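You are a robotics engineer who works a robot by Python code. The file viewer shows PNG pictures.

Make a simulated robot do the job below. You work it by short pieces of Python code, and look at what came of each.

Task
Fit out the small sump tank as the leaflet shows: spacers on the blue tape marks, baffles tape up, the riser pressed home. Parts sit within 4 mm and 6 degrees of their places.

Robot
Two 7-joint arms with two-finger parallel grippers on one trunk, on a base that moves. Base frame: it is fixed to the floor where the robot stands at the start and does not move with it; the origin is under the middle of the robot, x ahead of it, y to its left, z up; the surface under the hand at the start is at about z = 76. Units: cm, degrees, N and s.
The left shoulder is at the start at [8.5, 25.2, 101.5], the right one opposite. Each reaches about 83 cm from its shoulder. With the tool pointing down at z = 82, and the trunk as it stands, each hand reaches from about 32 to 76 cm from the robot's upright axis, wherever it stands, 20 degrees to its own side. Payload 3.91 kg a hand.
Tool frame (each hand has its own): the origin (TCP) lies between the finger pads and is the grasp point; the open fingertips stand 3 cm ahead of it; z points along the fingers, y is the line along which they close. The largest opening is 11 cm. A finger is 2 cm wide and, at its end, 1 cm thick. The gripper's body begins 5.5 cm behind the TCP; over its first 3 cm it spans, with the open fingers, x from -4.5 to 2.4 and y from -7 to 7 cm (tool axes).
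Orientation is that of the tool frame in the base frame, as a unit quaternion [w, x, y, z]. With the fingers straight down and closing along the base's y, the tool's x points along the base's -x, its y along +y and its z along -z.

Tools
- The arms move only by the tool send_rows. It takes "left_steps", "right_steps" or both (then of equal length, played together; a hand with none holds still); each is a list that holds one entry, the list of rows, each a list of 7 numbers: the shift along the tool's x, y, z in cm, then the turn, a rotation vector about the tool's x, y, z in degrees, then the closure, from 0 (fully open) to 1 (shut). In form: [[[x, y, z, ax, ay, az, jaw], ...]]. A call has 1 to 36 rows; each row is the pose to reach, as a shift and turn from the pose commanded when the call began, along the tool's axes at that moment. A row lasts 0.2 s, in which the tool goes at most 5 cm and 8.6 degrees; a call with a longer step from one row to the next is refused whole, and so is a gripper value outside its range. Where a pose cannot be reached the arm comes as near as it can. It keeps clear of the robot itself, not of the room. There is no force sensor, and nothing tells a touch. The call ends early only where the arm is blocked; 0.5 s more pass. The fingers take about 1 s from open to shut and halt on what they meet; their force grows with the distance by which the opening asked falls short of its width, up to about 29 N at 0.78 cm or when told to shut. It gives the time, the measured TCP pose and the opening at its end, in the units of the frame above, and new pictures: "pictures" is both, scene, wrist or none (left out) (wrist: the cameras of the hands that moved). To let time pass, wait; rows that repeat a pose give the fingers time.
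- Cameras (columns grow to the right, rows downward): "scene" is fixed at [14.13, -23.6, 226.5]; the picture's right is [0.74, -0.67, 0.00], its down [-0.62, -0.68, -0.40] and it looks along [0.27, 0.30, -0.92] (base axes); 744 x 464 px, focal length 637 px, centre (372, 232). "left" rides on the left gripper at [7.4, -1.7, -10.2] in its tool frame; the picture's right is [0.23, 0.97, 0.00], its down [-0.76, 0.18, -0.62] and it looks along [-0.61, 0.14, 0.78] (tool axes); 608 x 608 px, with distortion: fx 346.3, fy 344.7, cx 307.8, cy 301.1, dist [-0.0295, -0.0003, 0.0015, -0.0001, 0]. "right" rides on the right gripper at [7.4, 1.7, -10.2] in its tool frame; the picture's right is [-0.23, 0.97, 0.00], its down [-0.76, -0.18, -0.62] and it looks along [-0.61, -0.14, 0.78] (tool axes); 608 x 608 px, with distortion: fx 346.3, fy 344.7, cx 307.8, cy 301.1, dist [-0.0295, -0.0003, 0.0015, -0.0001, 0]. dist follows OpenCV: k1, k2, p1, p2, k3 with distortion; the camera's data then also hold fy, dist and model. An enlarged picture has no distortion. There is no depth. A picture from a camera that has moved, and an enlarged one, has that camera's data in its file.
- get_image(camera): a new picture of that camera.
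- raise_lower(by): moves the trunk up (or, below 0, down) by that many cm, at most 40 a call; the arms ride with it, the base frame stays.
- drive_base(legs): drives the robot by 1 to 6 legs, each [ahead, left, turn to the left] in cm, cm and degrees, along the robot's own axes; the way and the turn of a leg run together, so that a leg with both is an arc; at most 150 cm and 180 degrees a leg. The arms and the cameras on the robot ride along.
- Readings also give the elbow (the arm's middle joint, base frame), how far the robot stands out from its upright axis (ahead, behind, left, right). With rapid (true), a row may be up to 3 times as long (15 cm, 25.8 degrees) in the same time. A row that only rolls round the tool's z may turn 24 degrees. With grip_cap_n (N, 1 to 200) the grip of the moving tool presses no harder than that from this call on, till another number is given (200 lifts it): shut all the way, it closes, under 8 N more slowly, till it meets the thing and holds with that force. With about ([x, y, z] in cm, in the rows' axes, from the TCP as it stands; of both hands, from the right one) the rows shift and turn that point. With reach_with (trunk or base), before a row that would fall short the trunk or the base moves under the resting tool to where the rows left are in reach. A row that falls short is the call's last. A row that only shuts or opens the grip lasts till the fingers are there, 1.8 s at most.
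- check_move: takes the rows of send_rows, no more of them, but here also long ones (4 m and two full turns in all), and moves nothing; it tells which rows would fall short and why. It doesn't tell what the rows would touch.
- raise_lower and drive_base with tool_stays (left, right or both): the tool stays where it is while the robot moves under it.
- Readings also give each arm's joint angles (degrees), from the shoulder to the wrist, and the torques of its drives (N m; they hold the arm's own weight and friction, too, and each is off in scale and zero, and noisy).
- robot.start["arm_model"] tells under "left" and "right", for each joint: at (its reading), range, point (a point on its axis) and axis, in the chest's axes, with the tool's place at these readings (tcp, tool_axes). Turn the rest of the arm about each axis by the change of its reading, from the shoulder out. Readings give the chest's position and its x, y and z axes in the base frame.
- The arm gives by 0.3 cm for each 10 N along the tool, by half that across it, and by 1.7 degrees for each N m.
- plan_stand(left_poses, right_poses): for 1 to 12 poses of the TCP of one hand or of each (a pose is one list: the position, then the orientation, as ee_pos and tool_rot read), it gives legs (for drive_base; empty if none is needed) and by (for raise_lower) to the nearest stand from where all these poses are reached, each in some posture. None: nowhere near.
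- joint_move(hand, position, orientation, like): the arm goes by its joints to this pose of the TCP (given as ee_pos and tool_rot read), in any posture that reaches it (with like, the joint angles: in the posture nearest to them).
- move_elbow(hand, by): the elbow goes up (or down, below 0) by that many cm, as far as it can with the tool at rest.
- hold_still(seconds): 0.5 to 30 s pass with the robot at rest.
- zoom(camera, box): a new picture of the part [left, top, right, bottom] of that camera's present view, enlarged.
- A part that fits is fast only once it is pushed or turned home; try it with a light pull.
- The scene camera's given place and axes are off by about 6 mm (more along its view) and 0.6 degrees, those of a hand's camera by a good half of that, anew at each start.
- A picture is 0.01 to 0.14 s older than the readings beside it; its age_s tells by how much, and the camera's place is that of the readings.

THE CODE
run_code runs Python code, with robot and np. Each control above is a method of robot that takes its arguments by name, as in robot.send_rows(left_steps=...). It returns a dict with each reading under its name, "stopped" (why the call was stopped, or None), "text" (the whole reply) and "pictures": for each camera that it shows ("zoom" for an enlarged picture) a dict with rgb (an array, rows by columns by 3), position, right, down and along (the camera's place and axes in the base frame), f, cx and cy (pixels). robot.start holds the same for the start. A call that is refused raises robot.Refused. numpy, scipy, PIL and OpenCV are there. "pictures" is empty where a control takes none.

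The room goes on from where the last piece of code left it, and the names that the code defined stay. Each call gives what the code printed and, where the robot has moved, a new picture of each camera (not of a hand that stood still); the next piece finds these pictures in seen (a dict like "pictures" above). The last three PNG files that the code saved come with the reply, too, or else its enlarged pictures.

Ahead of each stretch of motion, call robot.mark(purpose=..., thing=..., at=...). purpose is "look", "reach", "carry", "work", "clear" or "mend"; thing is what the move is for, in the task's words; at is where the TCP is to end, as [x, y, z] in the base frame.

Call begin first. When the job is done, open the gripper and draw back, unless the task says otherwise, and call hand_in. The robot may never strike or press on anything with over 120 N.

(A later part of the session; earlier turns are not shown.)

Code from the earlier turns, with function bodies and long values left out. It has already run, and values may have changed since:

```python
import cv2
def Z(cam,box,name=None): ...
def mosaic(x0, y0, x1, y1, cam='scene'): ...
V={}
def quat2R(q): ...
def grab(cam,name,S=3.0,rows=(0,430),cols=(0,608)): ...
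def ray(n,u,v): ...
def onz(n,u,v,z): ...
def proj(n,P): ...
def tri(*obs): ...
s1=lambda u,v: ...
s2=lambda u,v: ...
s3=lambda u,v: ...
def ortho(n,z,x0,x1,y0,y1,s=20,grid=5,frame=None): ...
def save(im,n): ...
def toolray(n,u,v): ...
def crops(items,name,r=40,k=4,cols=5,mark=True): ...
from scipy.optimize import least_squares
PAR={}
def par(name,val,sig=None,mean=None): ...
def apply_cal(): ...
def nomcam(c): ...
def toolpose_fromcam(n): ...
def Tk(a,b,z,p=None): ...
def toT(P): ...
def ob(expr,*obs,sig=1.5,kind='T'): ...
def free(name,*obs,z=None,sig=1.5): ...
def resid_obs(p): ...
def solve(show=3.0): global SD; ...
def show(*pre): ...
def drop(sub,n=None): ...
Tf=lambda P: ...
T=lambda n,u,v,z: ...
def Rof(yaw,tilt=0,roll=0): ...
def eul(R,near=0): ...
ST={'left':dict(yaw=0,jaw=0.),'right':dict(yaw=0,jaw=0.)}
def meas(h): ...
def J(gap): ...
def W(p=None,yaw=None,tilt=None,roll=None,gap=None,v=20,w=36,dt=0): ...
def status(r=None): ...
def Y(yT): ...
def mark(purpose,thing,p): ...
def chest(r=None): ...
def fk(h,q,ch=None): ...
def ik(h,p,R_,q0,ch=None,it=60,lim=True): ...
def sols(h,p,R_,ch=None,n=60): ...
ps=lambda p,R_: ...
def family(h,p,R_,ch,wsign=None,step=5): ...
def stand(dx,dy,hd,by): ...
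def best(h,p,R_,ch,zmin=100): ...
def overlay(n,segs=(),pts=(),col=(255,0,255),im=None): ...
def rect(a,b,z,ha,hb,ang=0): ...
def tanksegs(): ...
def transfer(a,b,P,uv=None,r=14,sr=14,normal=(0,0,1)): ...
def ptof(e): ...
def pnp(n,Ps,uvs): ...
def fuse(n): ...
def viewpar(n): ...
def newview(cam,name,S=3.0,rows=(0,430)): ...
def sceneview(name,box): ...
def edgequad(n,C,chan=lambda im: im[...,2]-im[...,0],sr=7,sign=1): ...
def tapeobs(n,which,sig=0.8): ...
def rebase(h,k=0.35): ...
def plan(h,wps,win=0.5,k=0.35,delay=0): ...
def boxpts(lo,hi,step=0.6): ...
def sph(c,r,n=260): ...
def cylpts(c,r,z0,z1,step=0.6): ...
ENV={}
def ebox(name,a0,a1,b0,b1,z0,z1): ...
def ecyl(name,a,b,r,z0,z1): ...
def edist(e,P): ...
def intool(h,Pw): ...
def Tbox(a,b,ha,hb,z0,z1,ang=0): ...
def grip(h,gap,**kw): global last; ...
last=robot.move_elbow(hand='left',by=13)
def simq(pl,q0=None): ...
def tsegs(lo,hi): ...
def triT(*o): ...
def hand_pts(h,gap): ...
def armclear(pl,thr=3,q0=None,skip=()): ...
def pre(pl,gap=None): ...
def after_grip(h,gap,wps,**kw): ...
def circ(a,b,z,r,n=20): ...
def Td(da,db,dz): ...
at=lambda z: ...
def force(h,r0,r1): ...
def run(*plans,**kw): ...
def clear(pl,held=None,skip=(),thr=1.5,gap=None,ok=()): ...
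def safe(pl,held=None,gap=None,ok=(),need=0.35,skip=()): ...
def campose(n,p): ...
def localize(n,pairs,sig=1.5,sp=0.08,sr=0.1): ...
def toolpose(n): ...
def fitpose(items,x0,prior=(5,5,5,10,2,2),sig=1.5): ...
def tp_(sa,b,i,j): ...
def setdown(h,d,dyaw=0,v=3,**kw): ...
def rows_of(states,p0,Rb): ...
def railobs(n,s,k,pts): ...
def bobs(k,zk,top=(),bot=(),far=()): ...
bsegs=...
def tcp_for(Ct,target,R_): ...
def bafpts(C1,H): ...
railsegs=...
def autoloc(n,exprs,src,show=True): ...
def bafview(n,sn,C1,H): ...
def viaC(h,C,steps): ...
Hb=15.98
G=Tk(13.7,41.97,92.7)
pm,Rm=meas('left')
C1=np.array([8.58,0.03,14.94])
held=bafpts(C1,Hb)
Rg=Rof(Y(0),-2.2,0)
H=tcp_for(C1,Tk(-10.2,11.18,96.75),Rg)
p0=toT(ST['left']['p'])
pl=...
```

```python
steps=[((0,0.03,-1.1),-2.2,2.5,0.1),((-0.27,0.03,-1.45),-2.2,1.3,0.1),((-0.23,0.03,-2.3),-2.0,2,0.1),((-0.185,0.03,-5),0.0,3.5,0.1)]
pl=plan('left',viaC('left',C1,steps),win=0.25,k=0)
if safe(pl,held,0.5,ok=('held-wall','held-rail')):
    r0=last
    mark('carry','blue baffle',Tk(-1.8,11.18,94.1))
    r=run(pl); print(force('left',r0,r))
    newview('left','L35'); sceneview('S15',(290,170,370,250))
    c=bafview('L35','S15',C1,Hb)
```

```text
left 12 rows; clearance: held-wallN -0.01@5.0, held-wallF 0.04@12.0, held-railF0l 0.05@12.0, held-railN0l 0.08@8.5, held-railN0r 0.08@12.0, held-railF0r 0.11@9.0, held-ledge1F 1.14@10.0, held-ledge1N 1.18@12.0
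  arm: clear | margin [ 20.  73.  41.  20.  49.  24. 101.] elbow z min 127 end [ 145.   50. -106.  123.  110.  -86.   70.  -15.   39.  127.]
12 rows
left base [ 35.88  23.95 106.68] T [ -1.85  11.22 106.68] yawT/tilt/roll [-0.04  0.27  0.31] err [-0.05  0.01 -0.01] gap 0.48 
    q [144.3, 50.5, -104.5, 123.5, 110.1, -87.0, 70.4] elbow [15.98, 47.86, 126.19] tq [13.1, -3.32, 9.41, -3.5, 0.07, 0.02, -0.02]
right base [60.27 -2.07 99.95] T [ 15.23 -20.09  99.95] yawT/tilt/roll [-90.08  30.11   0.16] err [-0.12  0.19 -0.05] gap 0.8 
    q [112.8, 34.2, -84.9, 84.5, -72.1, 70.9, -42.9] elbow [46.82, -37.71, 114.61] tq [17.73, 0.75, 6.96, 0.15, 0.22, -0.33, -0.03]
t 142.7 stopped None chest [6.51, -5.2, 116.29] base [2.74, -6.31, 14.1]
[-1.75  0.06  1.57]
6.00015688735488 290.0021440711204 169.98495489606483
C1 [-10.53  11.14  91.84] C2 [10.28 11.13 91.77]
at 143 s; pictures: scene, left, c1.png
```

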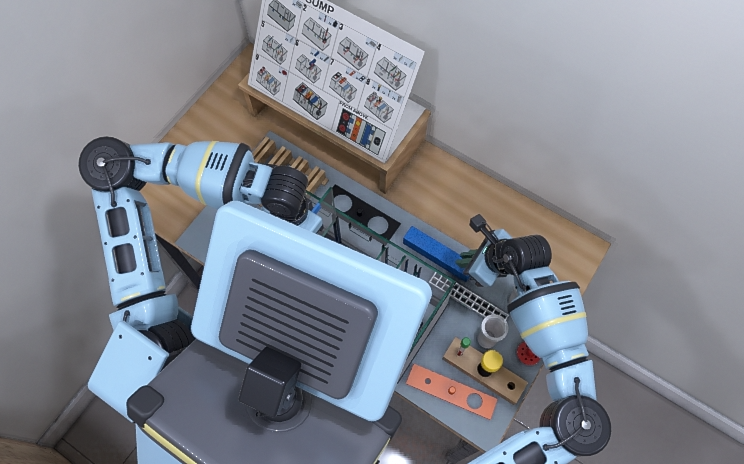

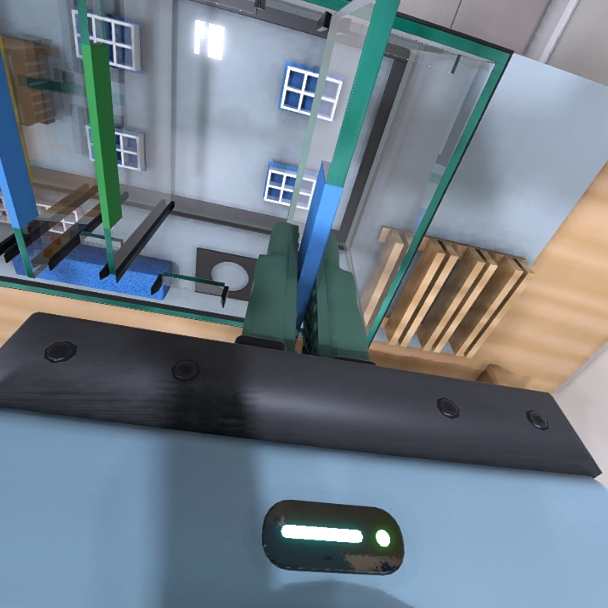

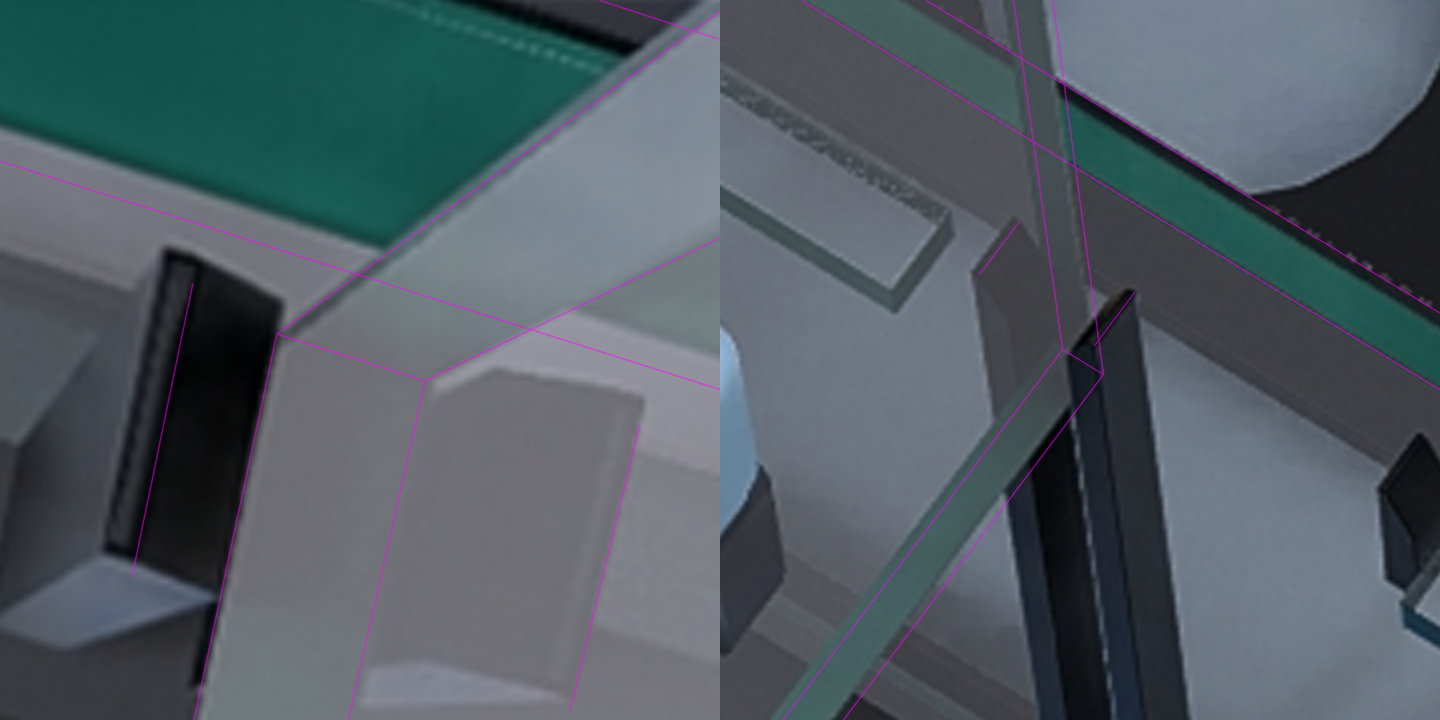

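```python
print(toT(ST['left']['p']+ST['left']['R']@C1))
steps=[((0.0,0.0,-11.25),0.0,9),((0.0,0.0,-12.63),0.0,3)]
pl=plan('left',viaC('left',C1,steps),win=0.4,k=0)
if safe(pl,held,0.5,ok=('held-',)):
    r0=last
    mark('carry','blue baffle',pl['states'][-1][:3])
    r=run(pl); print(force('left',r0,r))
    newview('left','L36')
    print(toT(toolpose('L36')[0]))
    S=bsegs(-10.405,11.18,11.18,79.16,95.14)+tanksegs()
    save(cv2.addWeighted(V['L36']['rgb'],.6,overlay('L36',S),.4,0)[:1000,400:1600],'c1.png')
```

```text
[-10.38  11.21  91.75]
left 11 rows; clearance: held-spNL -0.03@11.0, held-spFL -0.03@11.0, held-wallF 0.04@0.0, held-railF0l 0.05@11.0, held-wallN 0.08@0.0, held-railN0l 0.08@0.0, held-railN0r 0.08@11.0, held-railF0r 0.11@0.0, held-ledge1F 1.14@0.0, held-ledge1N 1.18@11.0, held-floor 1.26@11.0
  arm: clear | margin [26. 73. 33. 17. 55. 28. 97.] elbow z min 121 end [ 131.   50. -114.  126.   92.  -75.   75.  -13.   39.  121.]
11 rows
left base [35.87 23.93 94.19] T [-1.87 11.2  94.19] yawT/tilt/roll [-0.04  0.26  0.2 ] err [-0.06 -0.01  0.13] gap 0.48 
    q [132.2, 49.5, -114.5, 126.4, 92.6, -74.2, 74.4] elbow [18.37, 48.08, 121.34] tq [12.62, -1.96, 8.69, -1.04, -0.08, 0.08, -0.04]
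right base [60.26 -2.09 99.97] T [ 15.22 -20.1   99.97] yawT/tilt/roll [-90.08  30.11   0.16] err [-0.13  0.17 -0.03] gap 0.8 
    q [112.8, 34.2, -85.0, 84.5, -72.1, 70.9, -42.9] elbow [46.82, -37.71, 114.61] tq [17.71, 0.77, 6.81, -0.42, 0.3, -0.38, -0.05]
t 145.1 stopped None chest [6.48, -5.22, 116.32] base [2.74, -6.31, 14.1]
[-6.54  1.3   2.49]
[-1.83 11.17 94.11]
at 145 s; pictures: scene, left, c1.png
```

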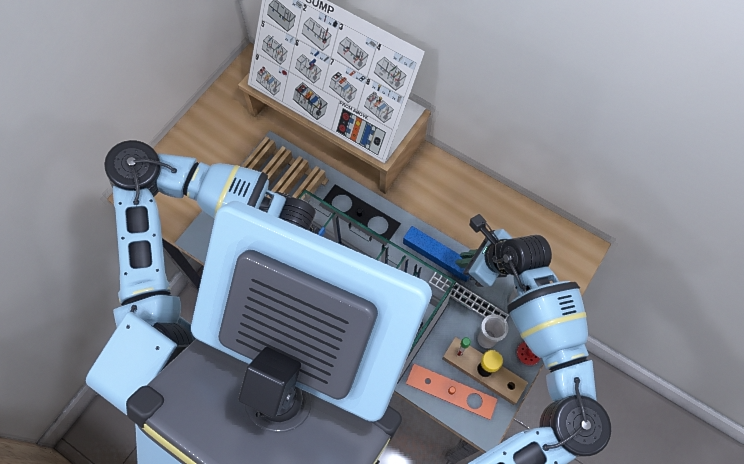

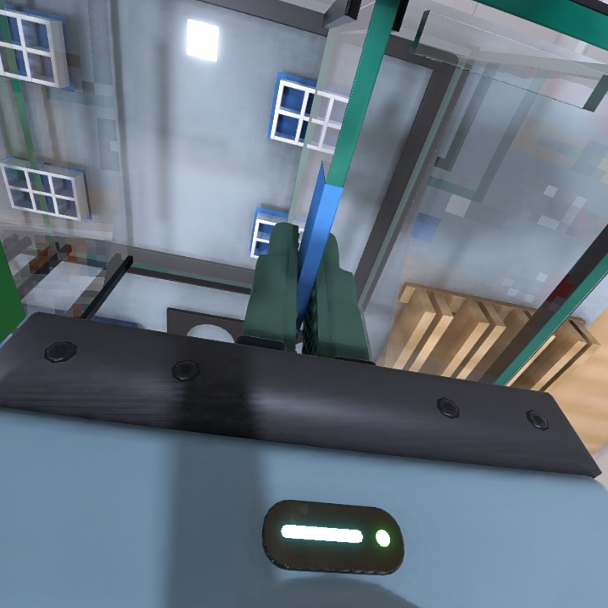

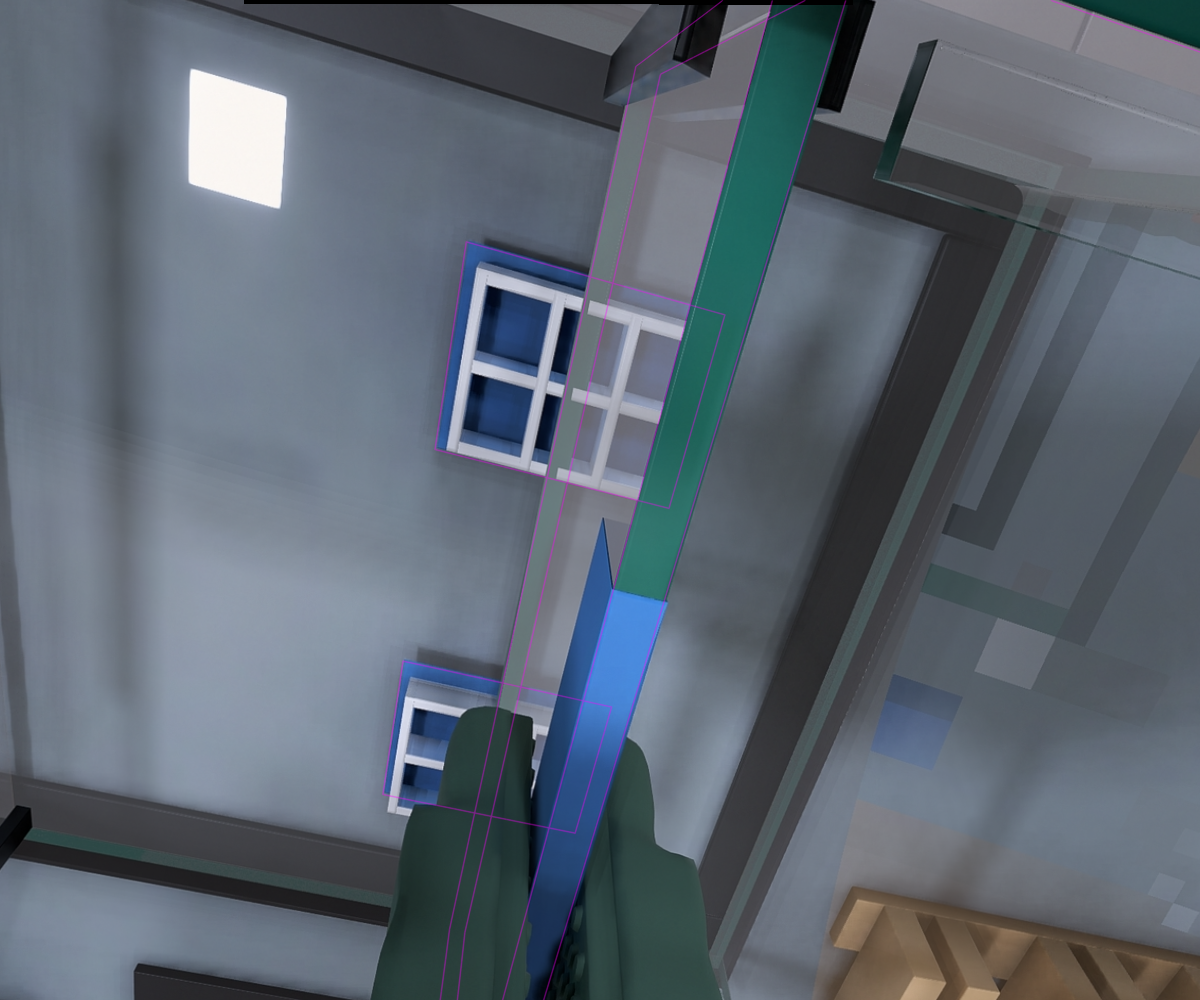

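```python
im=sceneview('S16',(245,15,425,170))
print(im.shape)
save(cv2.resize(im,None,fx=1.6,fy=1.6,interpolation=cv2.INTER_CUBIC),'c1.png')
print([ (k,V[k]['rgb'].shape) for k in V if k[0] in 'RS'])
```

```text
6.00015688735488 245.00332069551575 14.989007713426616
(930, 1080, 3)
[('R0', (1335, 1920, 3)), ('S0', (2280, 2760, 3)), ('R1', (1335, 1920, 3)), ('R2', (1335, 1920, 3)), ('S1', (840, 1140, 3)), ('S2', (540, 720, 3)), ('R3', (1335, 1920, 3)), ('S3', (1140, 1080, 3)), ('S4', (840, 870, 3)), ('R4', (1335, 1920, 3)), ('R5', (1335, 1920, 3)), ('R6', (1335, 1920, 3)), ('R7', (1335, 1920, 3)), ('R8', (1335, 1920, 3)), ('S5', (420, 420, 3)), ('S6', (420, 420, 3)), ('S7', (420, 420, 3)), ('R9', (1335, 1920, 3)), ('R10', (1335, 1920, 3)), ('S8', (420, 420, 3)), ('S9', (420, 420, 3)), ('S10', (420, 420, 3)), ('S11', (420, 420, 3)), ('S12', (420, 420, 3)), ('S13', (600, 540, 3)), ('S14', (480, 480, 3)), ('S15', (480, 480, 3)), ('S16', (930, 1080, 3))]
at 145 s; pictures: c1.png
```

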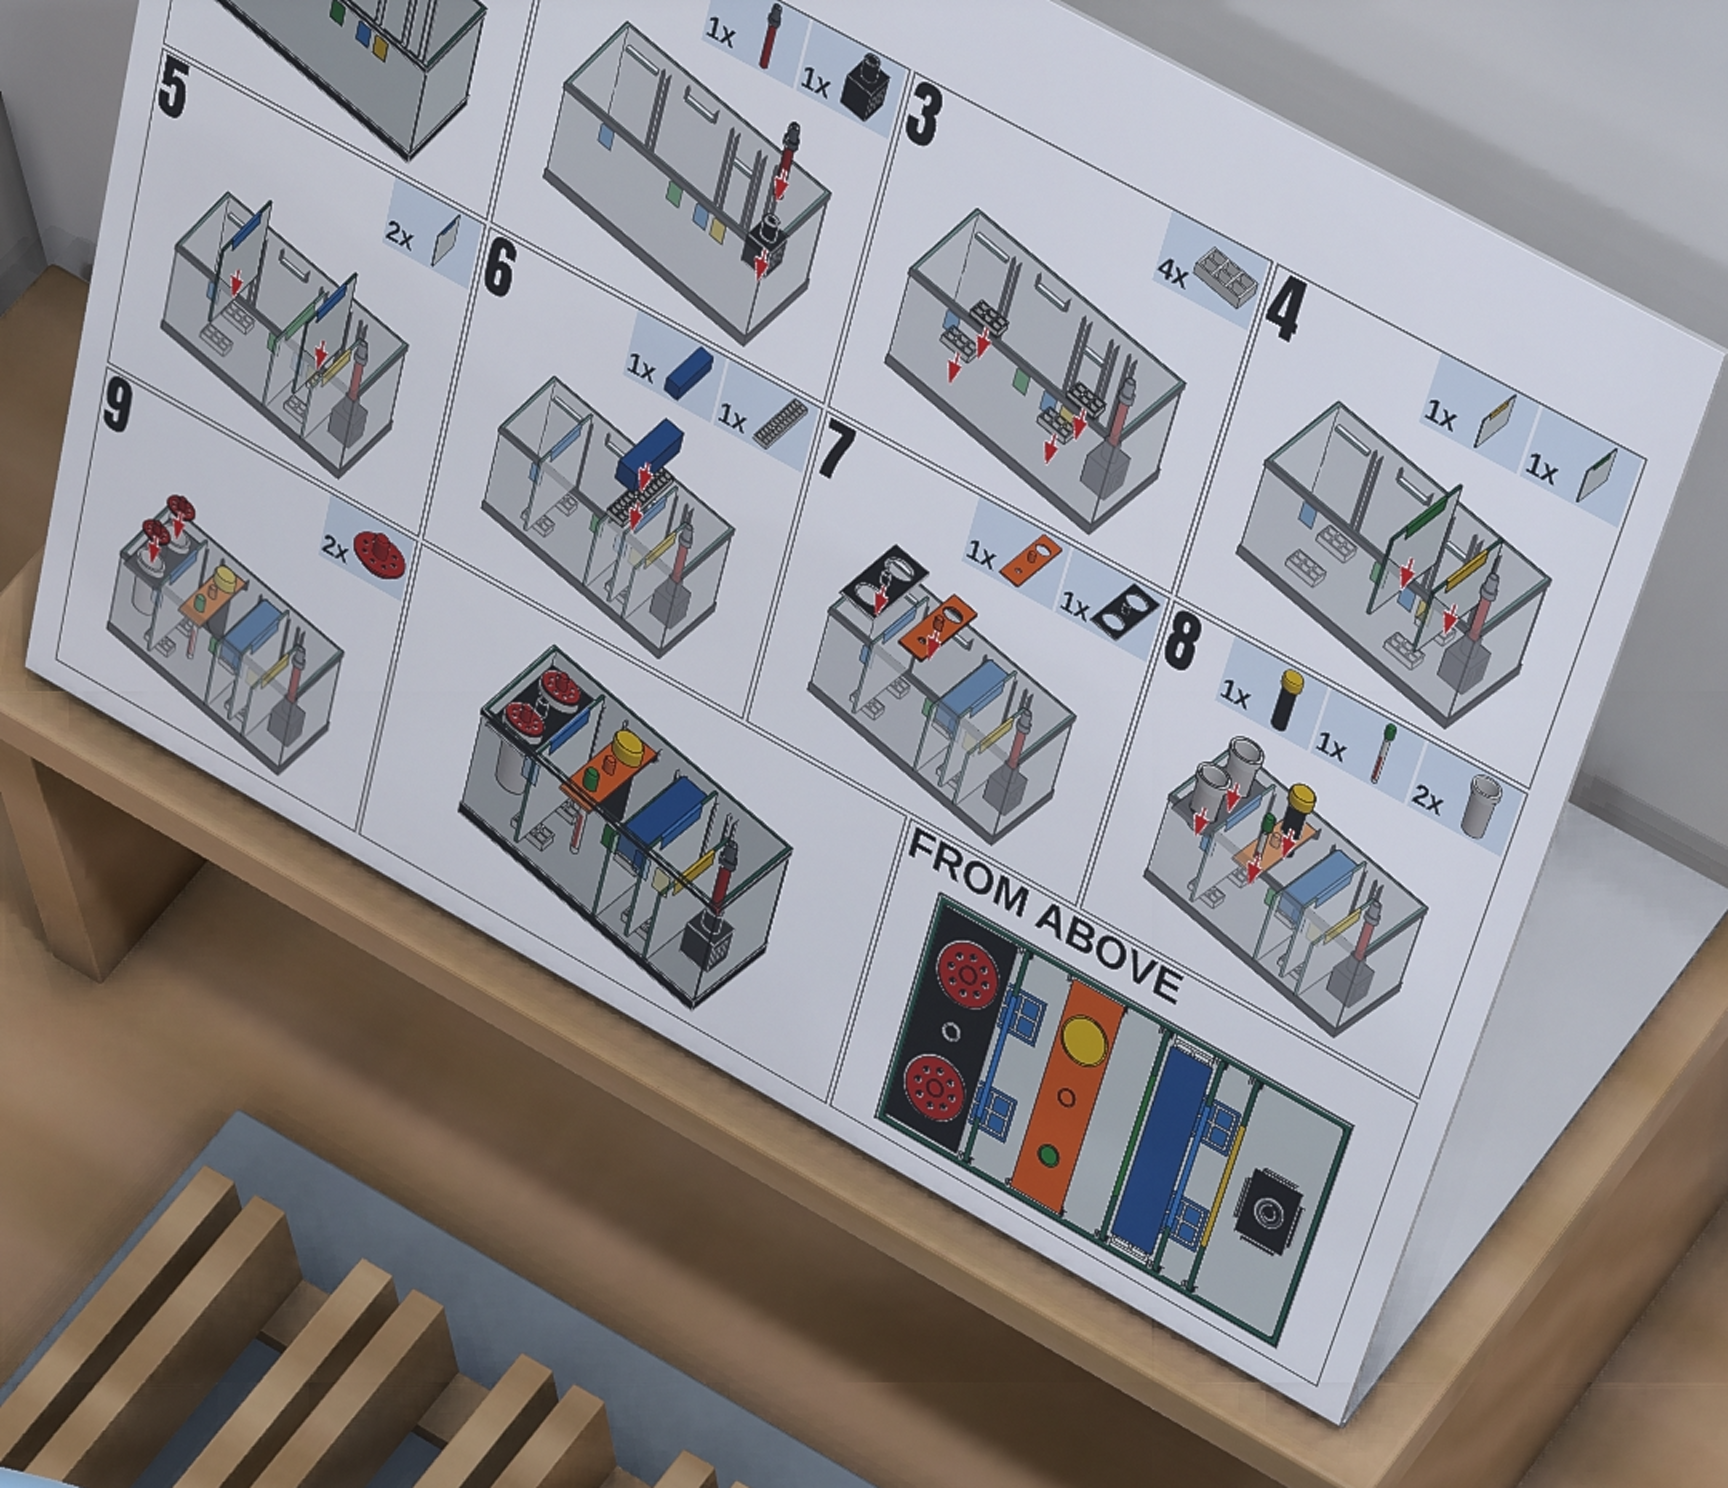

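```python
im=sceneview('S17',(315,175,555,430))
save(im,'c1.png')
newview('right','R11')
save(V['R11']['rgb'],'c2.png')
save(V['L34']['rgb'],'c3.png')
```

```text
6.00015688735488 315.00149039090076 174.98482416002093
at 145 s; pictures: c1.png, c2.png, c3.png
```

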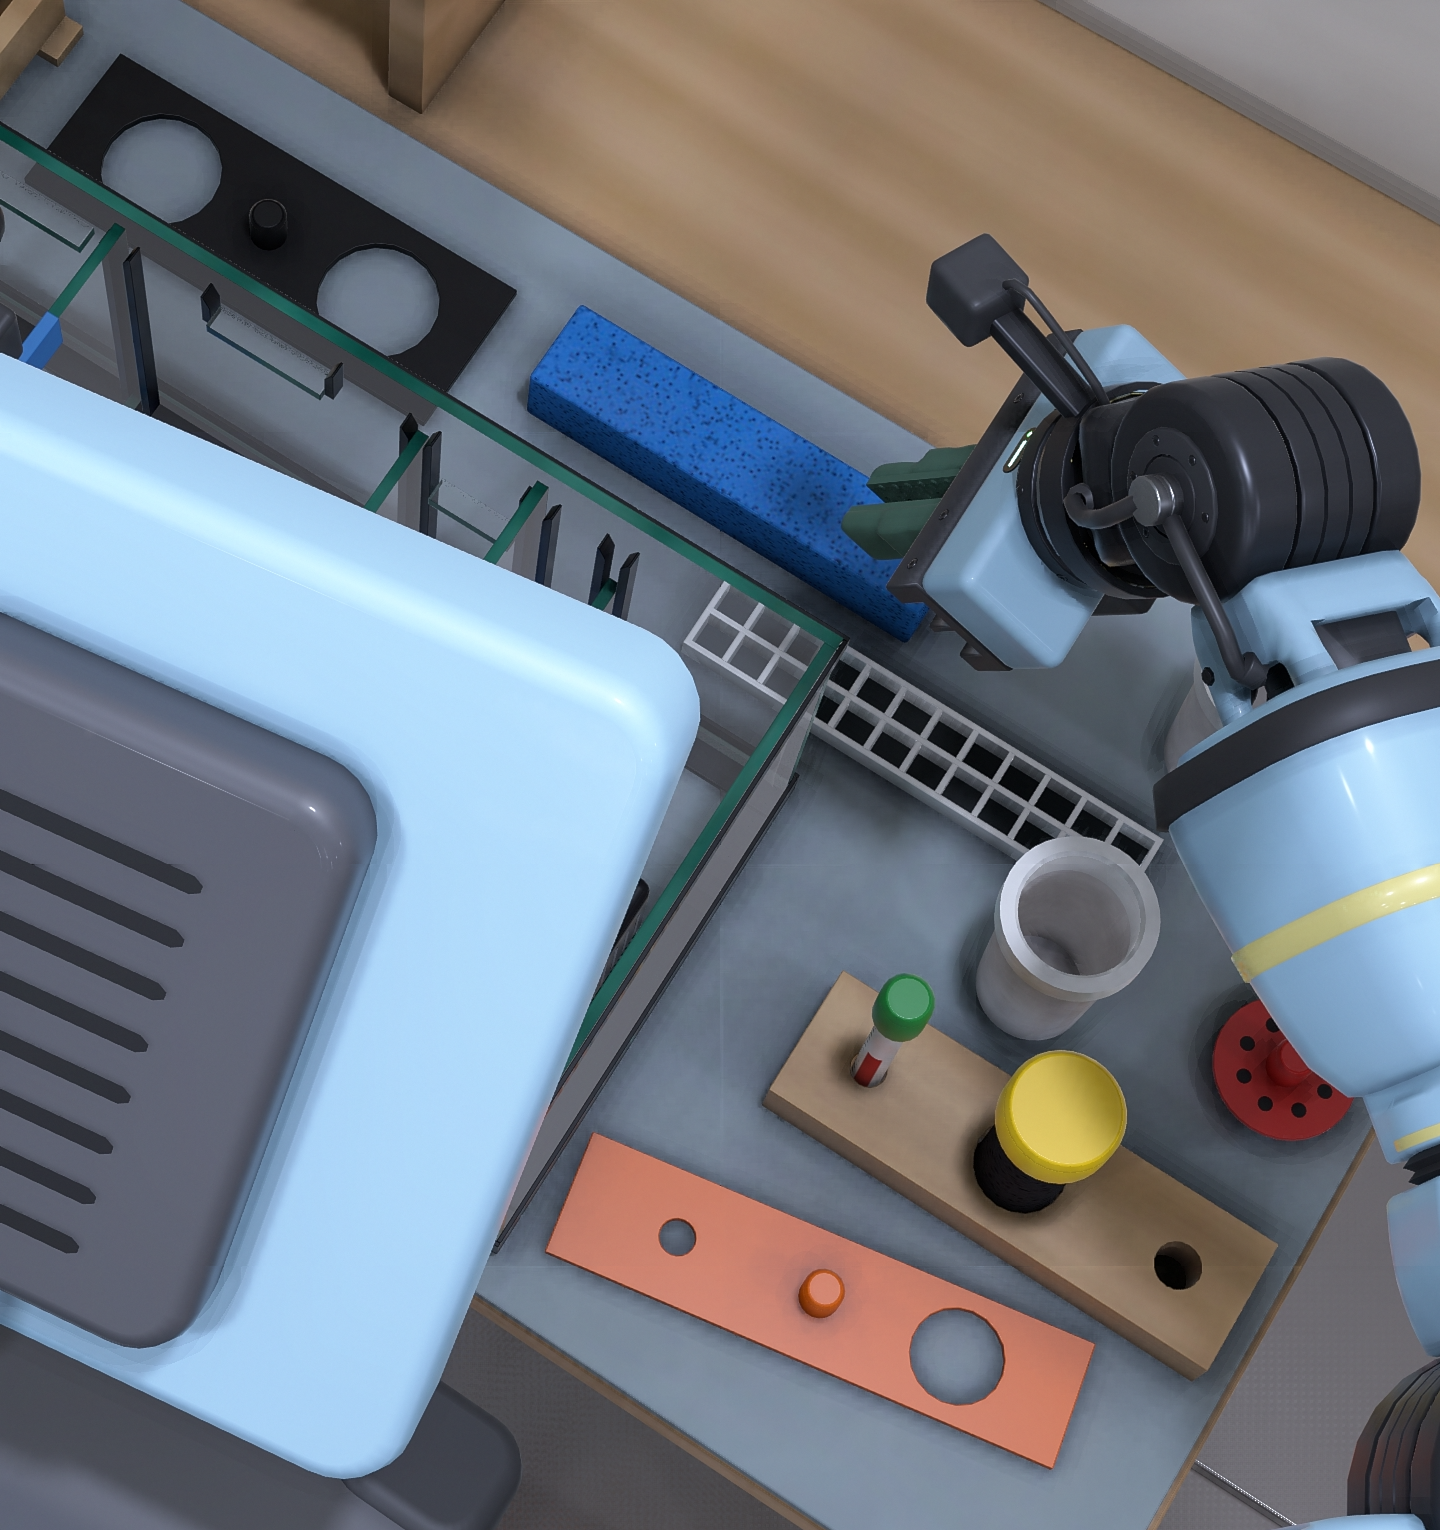

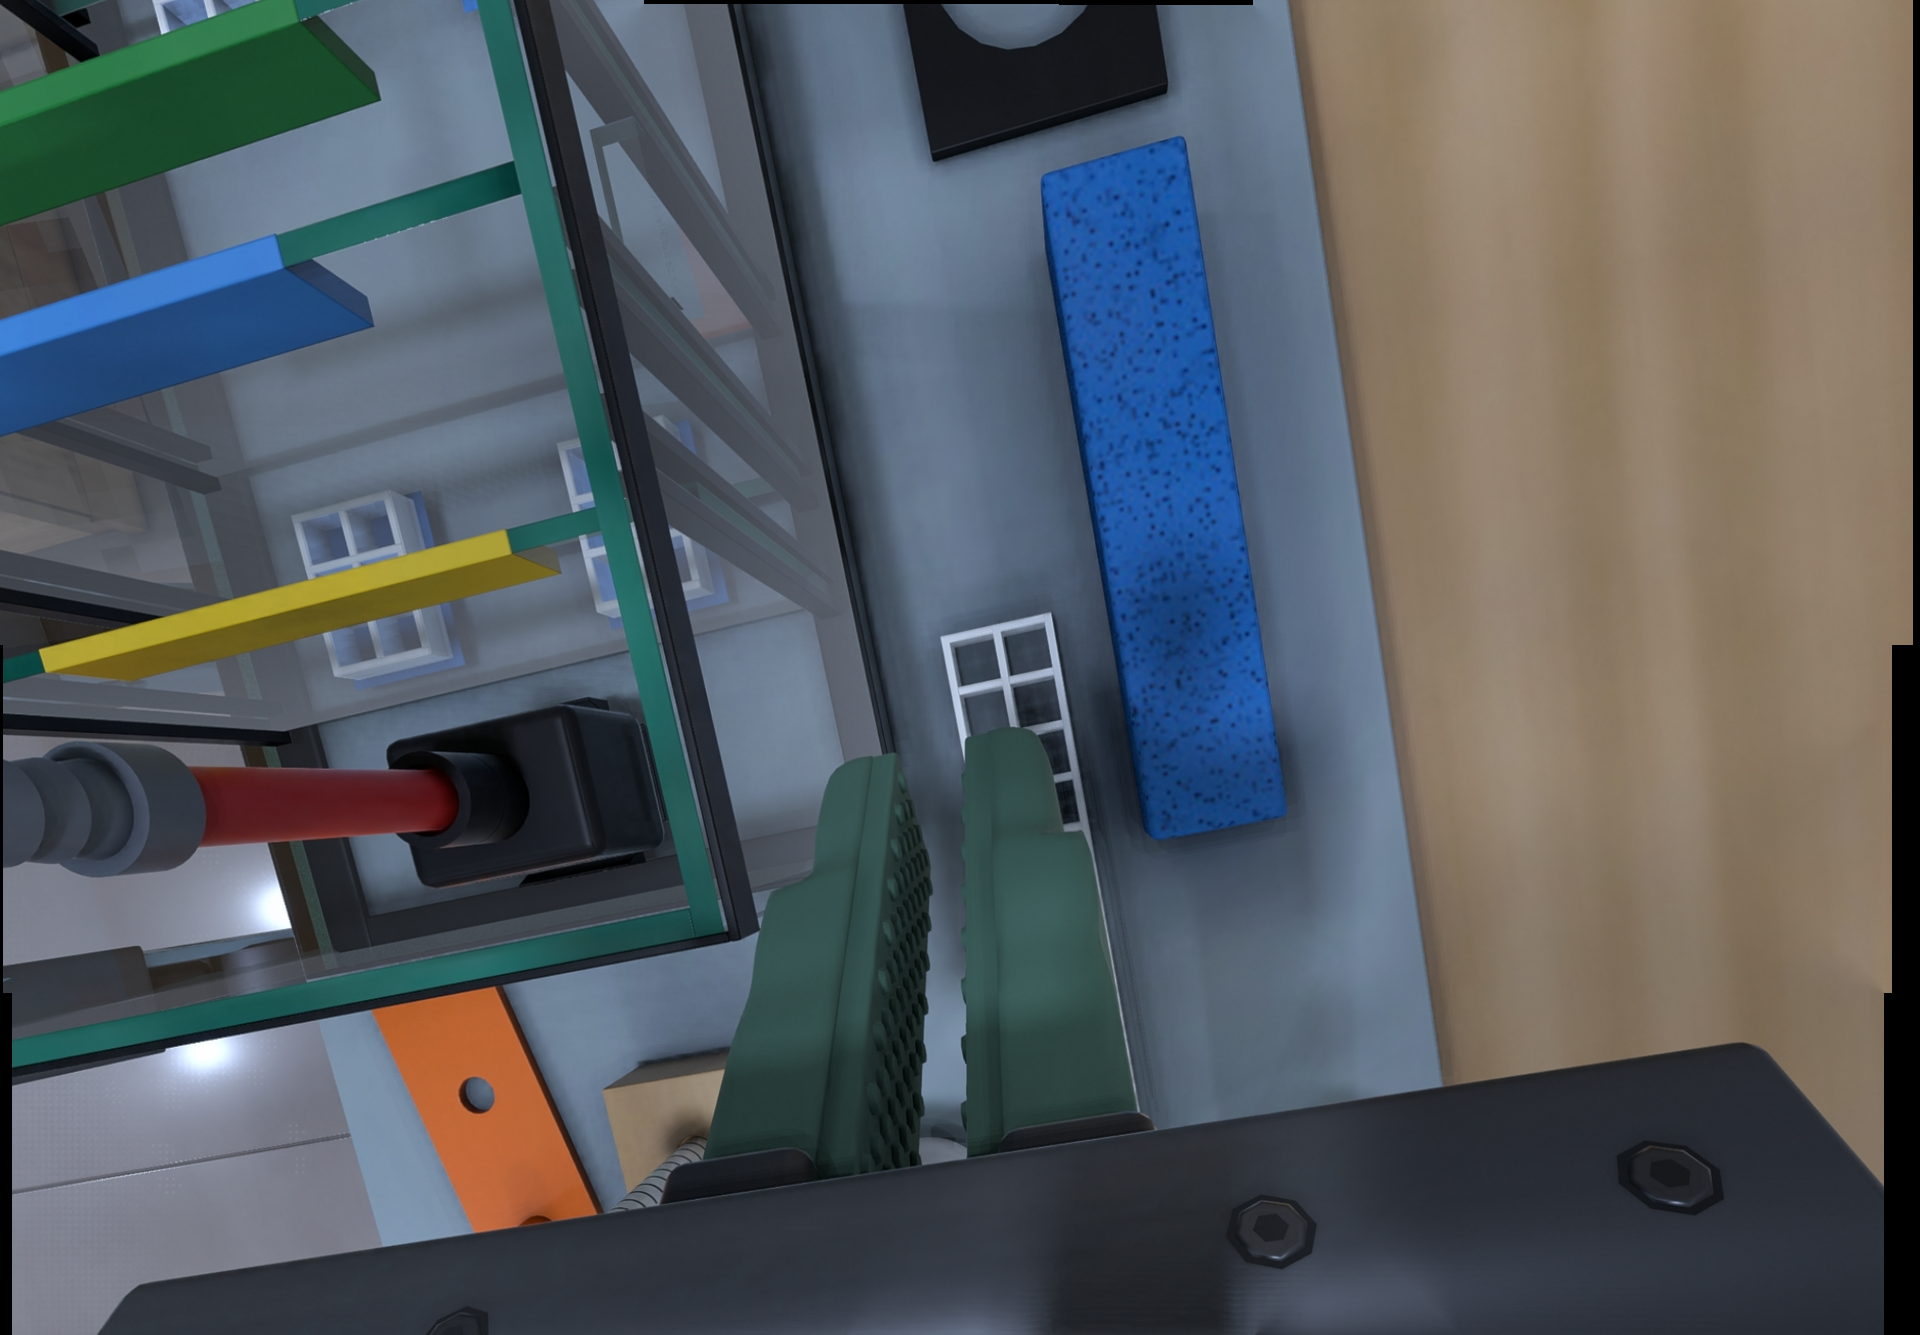

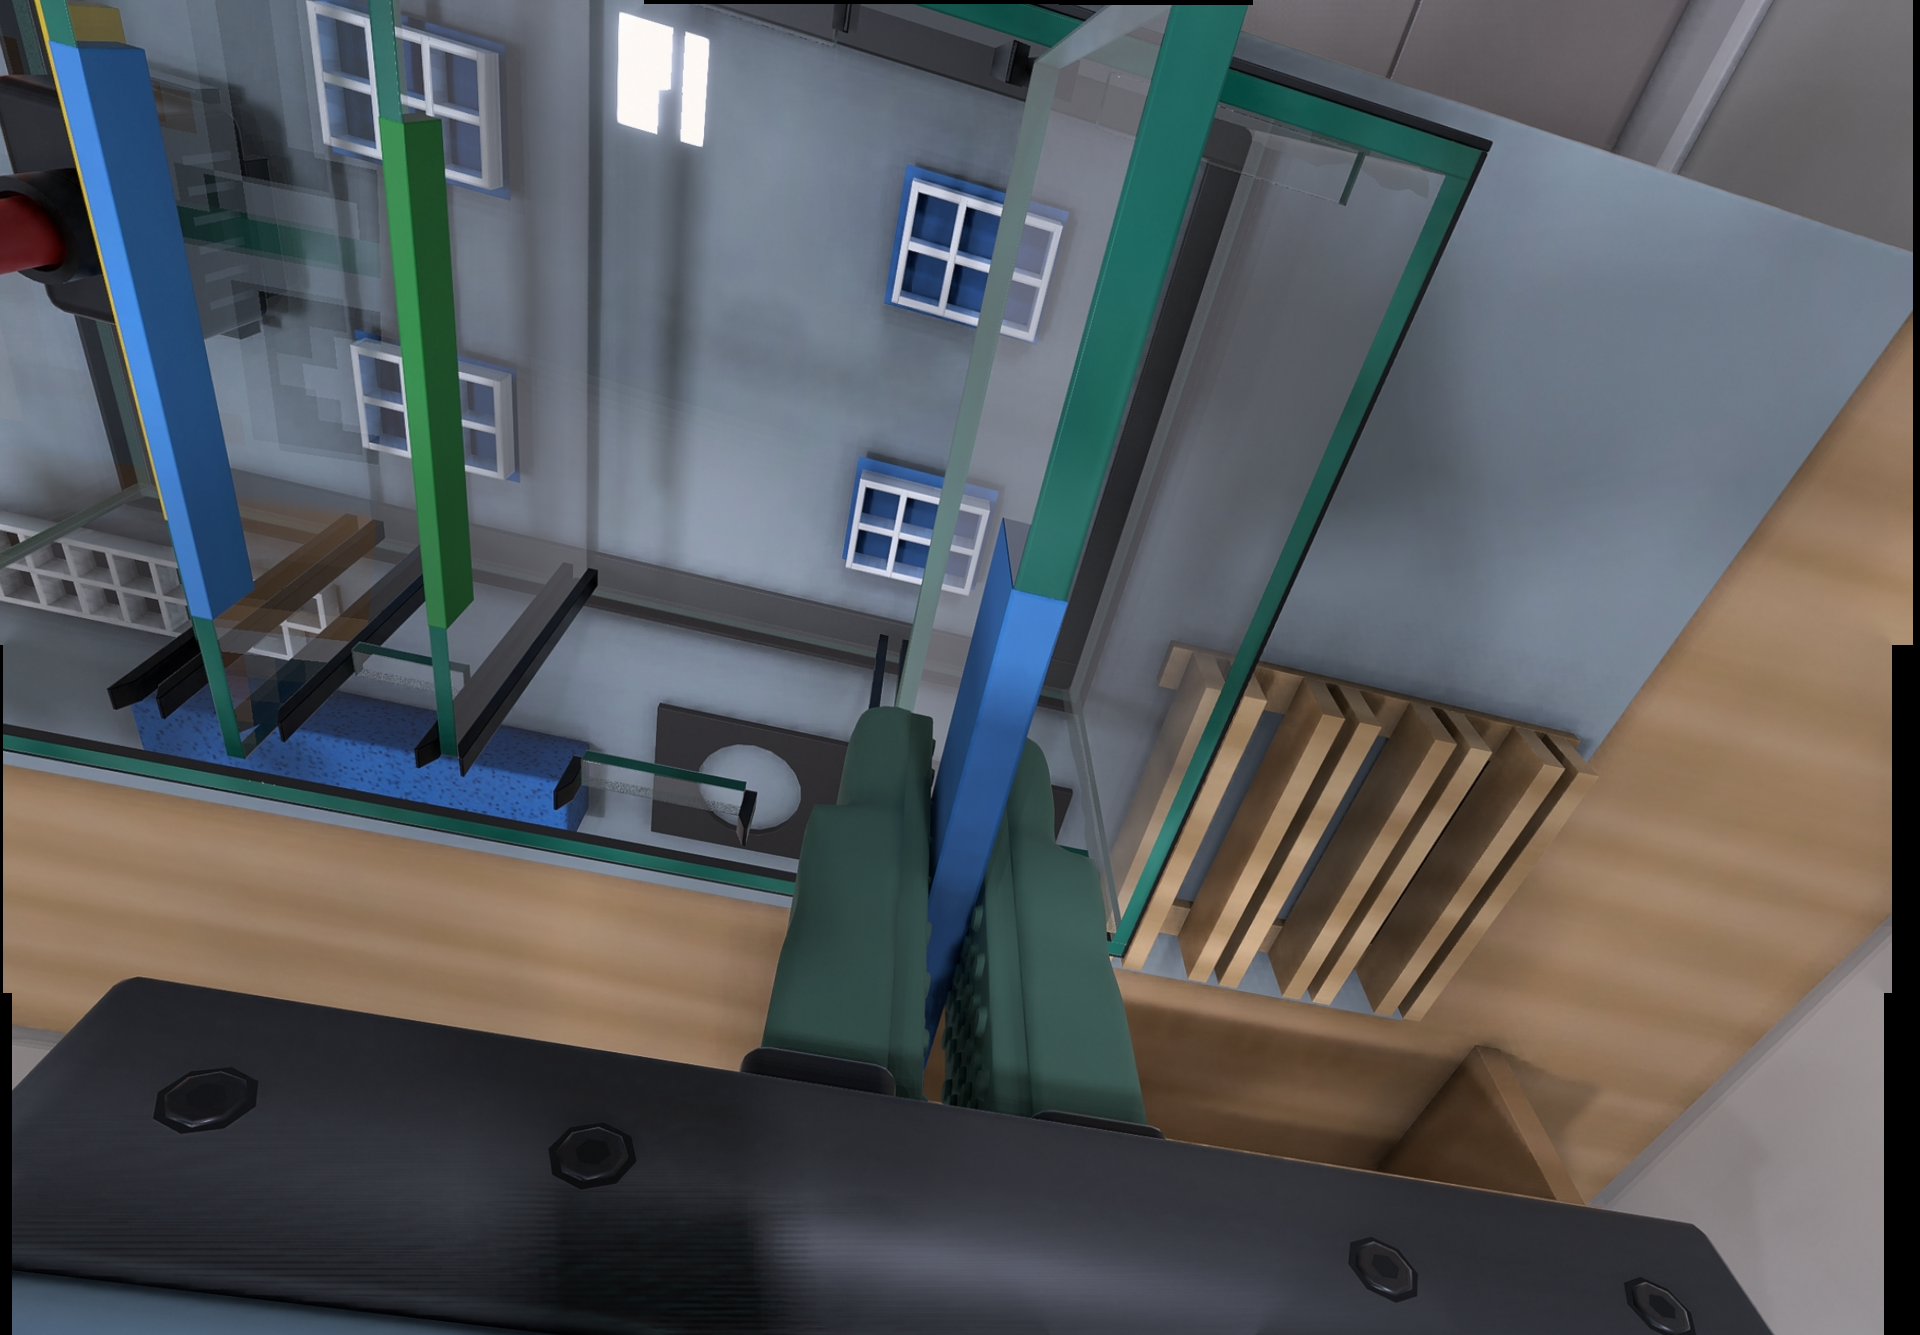

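```python
print(triT(('R11',1040,176),('S17',529,377)), triT(('R11',1185,135),('S17',583,305)))
print([k for k in PAR if not re.match(r'[LR]\d+_',k)] if 're' in globals() else list(PAR)[:120])
crops([('R11',1040,176),('R11',1185,135),('R11',1288,816),('R11',1152,840),('S17',583,305),('S17',529,377),('S17',528,410),('S17',905,640),('R11',932,155),('R11',1167,86),('R11',941,636),('R11',1051,613),('R11',693,907),('R11',726,932),('S17',684,642)],'c1.png',r=30,k=5,cols=5)
S=tanksegs()+railsegs()+rect(15.3,-23.5,78.1,1.75,10.15,0.3)
save(cv2.addWeighted(V['R11']['rgb'],.5,overlay('R11',S),.5,0)[:1100,:1400],'c2.png')
```

```text
(array([19.  , -2.31, 80.72]), [0.02, 0.02]) (array([22.9 , -2.48, 80.95]), [0.0, 0.0])
['left_t0', 'left_r0', 'left_t1', 'left_r1', 'left_t2', 'left_r2', 'right_t0', 'right_r0', 'right_t1', 'right_r1', 'right_t2', 'right_r2', 'scene_t0', 'scene_r0', 'scene_t1', 'scene_r1', 'scene_t2', 'scene_r2', 'tx', 'ty', 'th', 'fw', 'fz', 'sx', 'sz', 'sy1', 'sy2', 'zf', 'zt', 'zm', 'ta', 'tbl', 'tbr', 'hw', 'hl', 'Ao', 'Bo', 'Ai', 'Bi', 'zpl', 'zsp', 'zrt', 'bp1_a', 'bp1_b', 'bp2_a', 'bp2_b', 'bp3_a', 'bp3_b', 'bp4_a', 'bp4_b', 'op1_a', 'op1_b', 'op2_a', 'op2_b', 'op3_a', 'op3_b', 'opk_a', 'opk_b', 'opk_z', 'lid1_a', 'lid1_b', 'lid1_z', 'lid2_a', 'lid2_b', 'lid2_z', 'rg2_a', 'rg2_b', 'rg1_a', 'rg1_b', 'ra1_a', 'ra1_b', 'ra2_a', 'ra2_b', 'spA1_a', 'spA1_b', 'spA2_a', 'spA2_b', 'spA3_a', 'spA3_b', 'spB1_a', 'spB1_b', 'spB4_a', 'spB4_b', 'spC2_a', 'spC2_b', 'spC3_a', 'spC3_b', 'spD1_a', 'spD1_b', 'spD2_a', 'spD2_b', 'pump_a', 'pump_b', 'pump_z', 'mat2_a', 'mat2_b', 'ca', 'cb', 'cha', 'chb', 'cla', 'clb', 'zc', 'spA4_a', 'spA4_b', 'spC1_a', 'spC1_b', 'spC4_a', 'spC4_b', 'L0_t0', 'L0_r0', 'L0_t1', 'L0_r1', 'L0_t2', 'L0_r2', 'R0_t0', 'R0_r0', 'R0_t1', 'R0_r1', 'R0_t2']
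at 145 s; pictures: c1.png, c2.png
```

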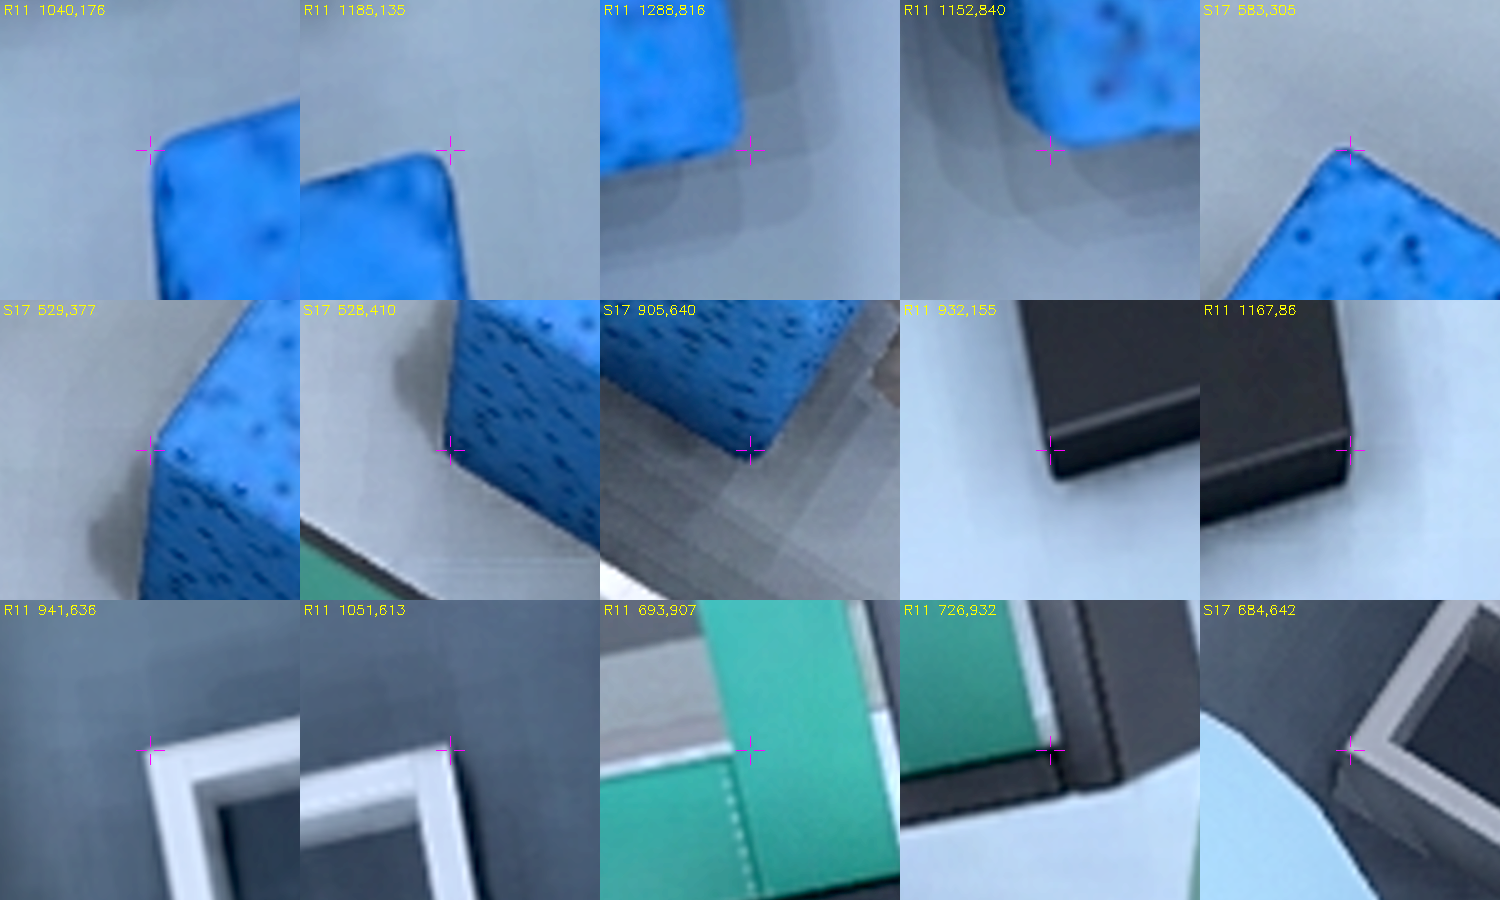

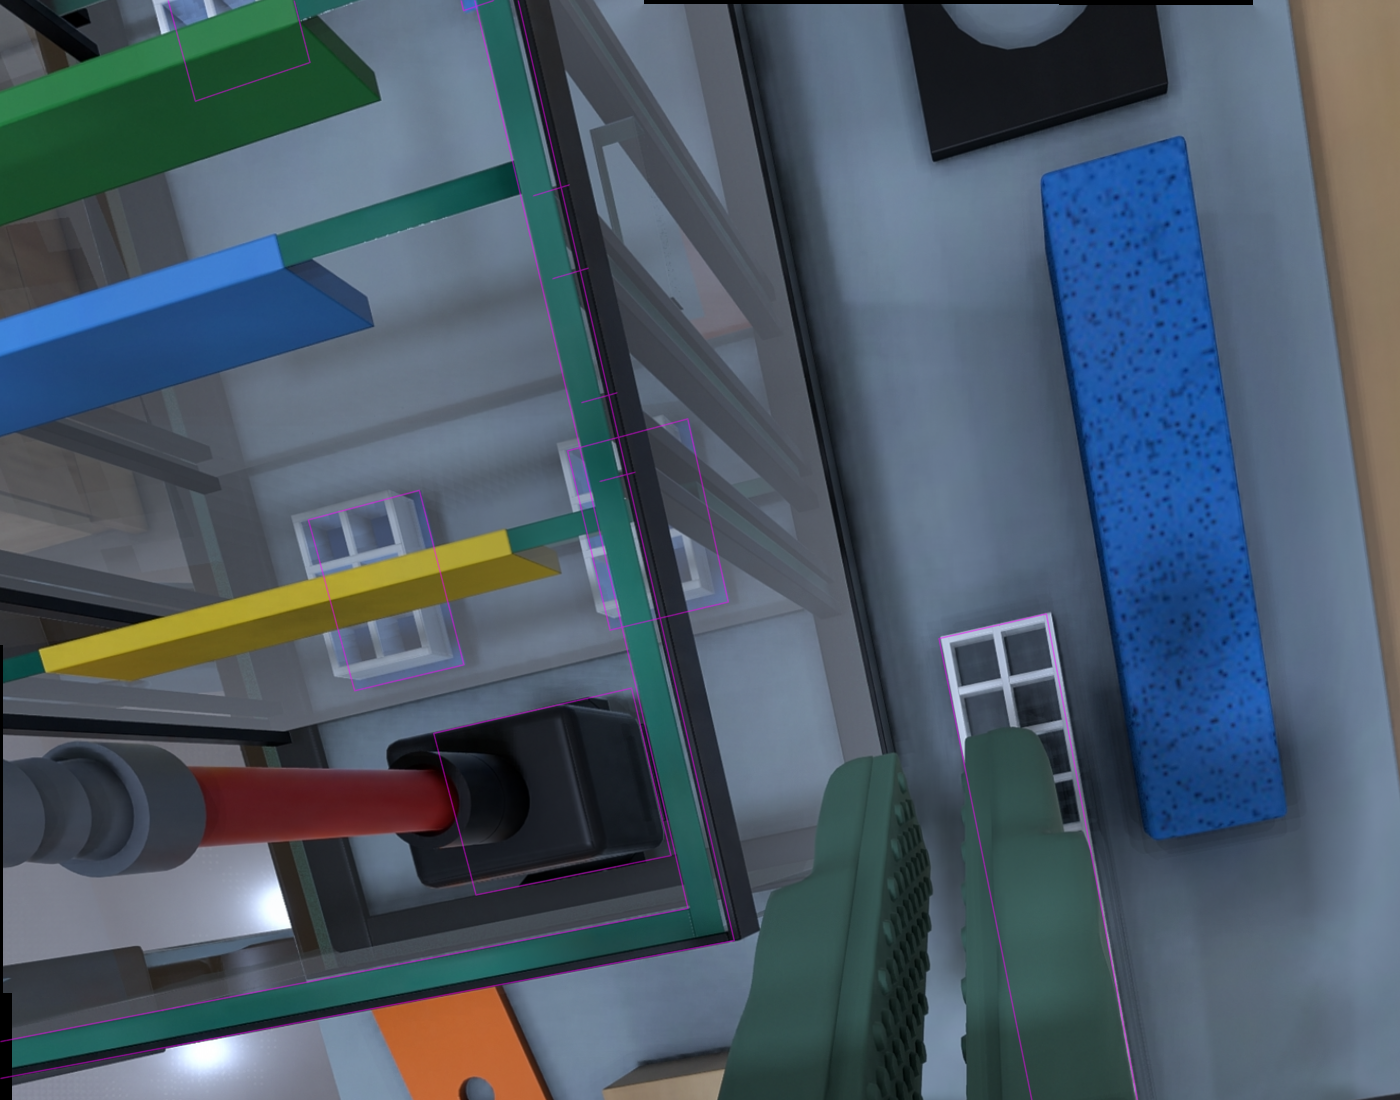

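```python
def fitbox(items,x0):
    """x=(a,b,yaw,wa,lb,h); items: view,(i,j,k),uv"""
    def P(x,s):
        c,sn=np.cos(np.radians(x[2])),np.sin(np.radians(x[2])); u,v=s[0]*x[3]/2,s[1]*x[4]/2
        return Tk(x[0]+c*u-sn*v,x[1]+sn*u+c*v,PAR['zm']+s[2]*x[5])
    f=lambda x: np.concatenate([proj(n,P(x,s))-uv for n,s,uv in items])
    s=least_squares(f,x0); print(s.x,np.linalg.norm(s.fun.reshape(-1,2),axis=1).round(1)); return s.x
print(PAR['zm'],PAR['zpl'])
xs=fitbox([('R11',(-1,1,1),(1041,175)),('R11',(1,1,1),(1184,135)),('R11',(1,-1,1),(1287,815)),('R11',(-1,-1,1),(1152,840)),('S17',(1,1,1),(581,303.5)),('S17',(-1,1,1),(530,376)),('S17',(-1,1,0),(527,411)),('S17',(-1,-1,0),(906,643))],[21,-11,0,4,18.5,4])
zb=77.25
for nm,uv in dict(c1=(121,54),c2=(517,290),c3=(26,181),c4=(428,421),h1=(161,168),h2=(378,300)).items(): print(nm,T('S17',*uv,zb))
print('bp',[(k,round(PAR[k],2)) for k in PAR if k.startswith('bp')])
print(T('R11',931.5,151,zb),T('R11',1167,82,zb))
crops([('S17',121,54),('S17',517,290),('S17',26,181),('S17',428,421),('S17',161,168),('S17',378,300),('S17',268,215),('S17',822,1286),('S17',677,1237),('S17',957,1356)],'c1.png',r=70,k=3,cols=4)
```

```text
77.04236815832967 77.27992165659215
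[ 20.92 -11.6   -0.32   3.9   18.48   3.76] [0.4 0.8 0.3 0.9 1.3 0.9 0.6 1.1]
c1 [23.39 21.47 77.25]
c2 [23.43  0.93 77.25]
c3 [16.07 21.37 77.25]
c4 [16.29  0.82 77.25]
h1 [19.8  16.86 77.25]
h2 [19.77  5.62 77.25]
bp [('bp1_a', 23.34), ('bp1_b', 21.45), ('bp2_a', 23.39), ('bp2_b', 0.93), ('bp3_a', 15.98), ('bp3_b', 21.33), ('bp4_a', 16.06), ('bp4_b', 0.85)]
[16.09  1.01 77.25] [23.3   1.   77.25]
at 145 s; pictures: c1.png
```

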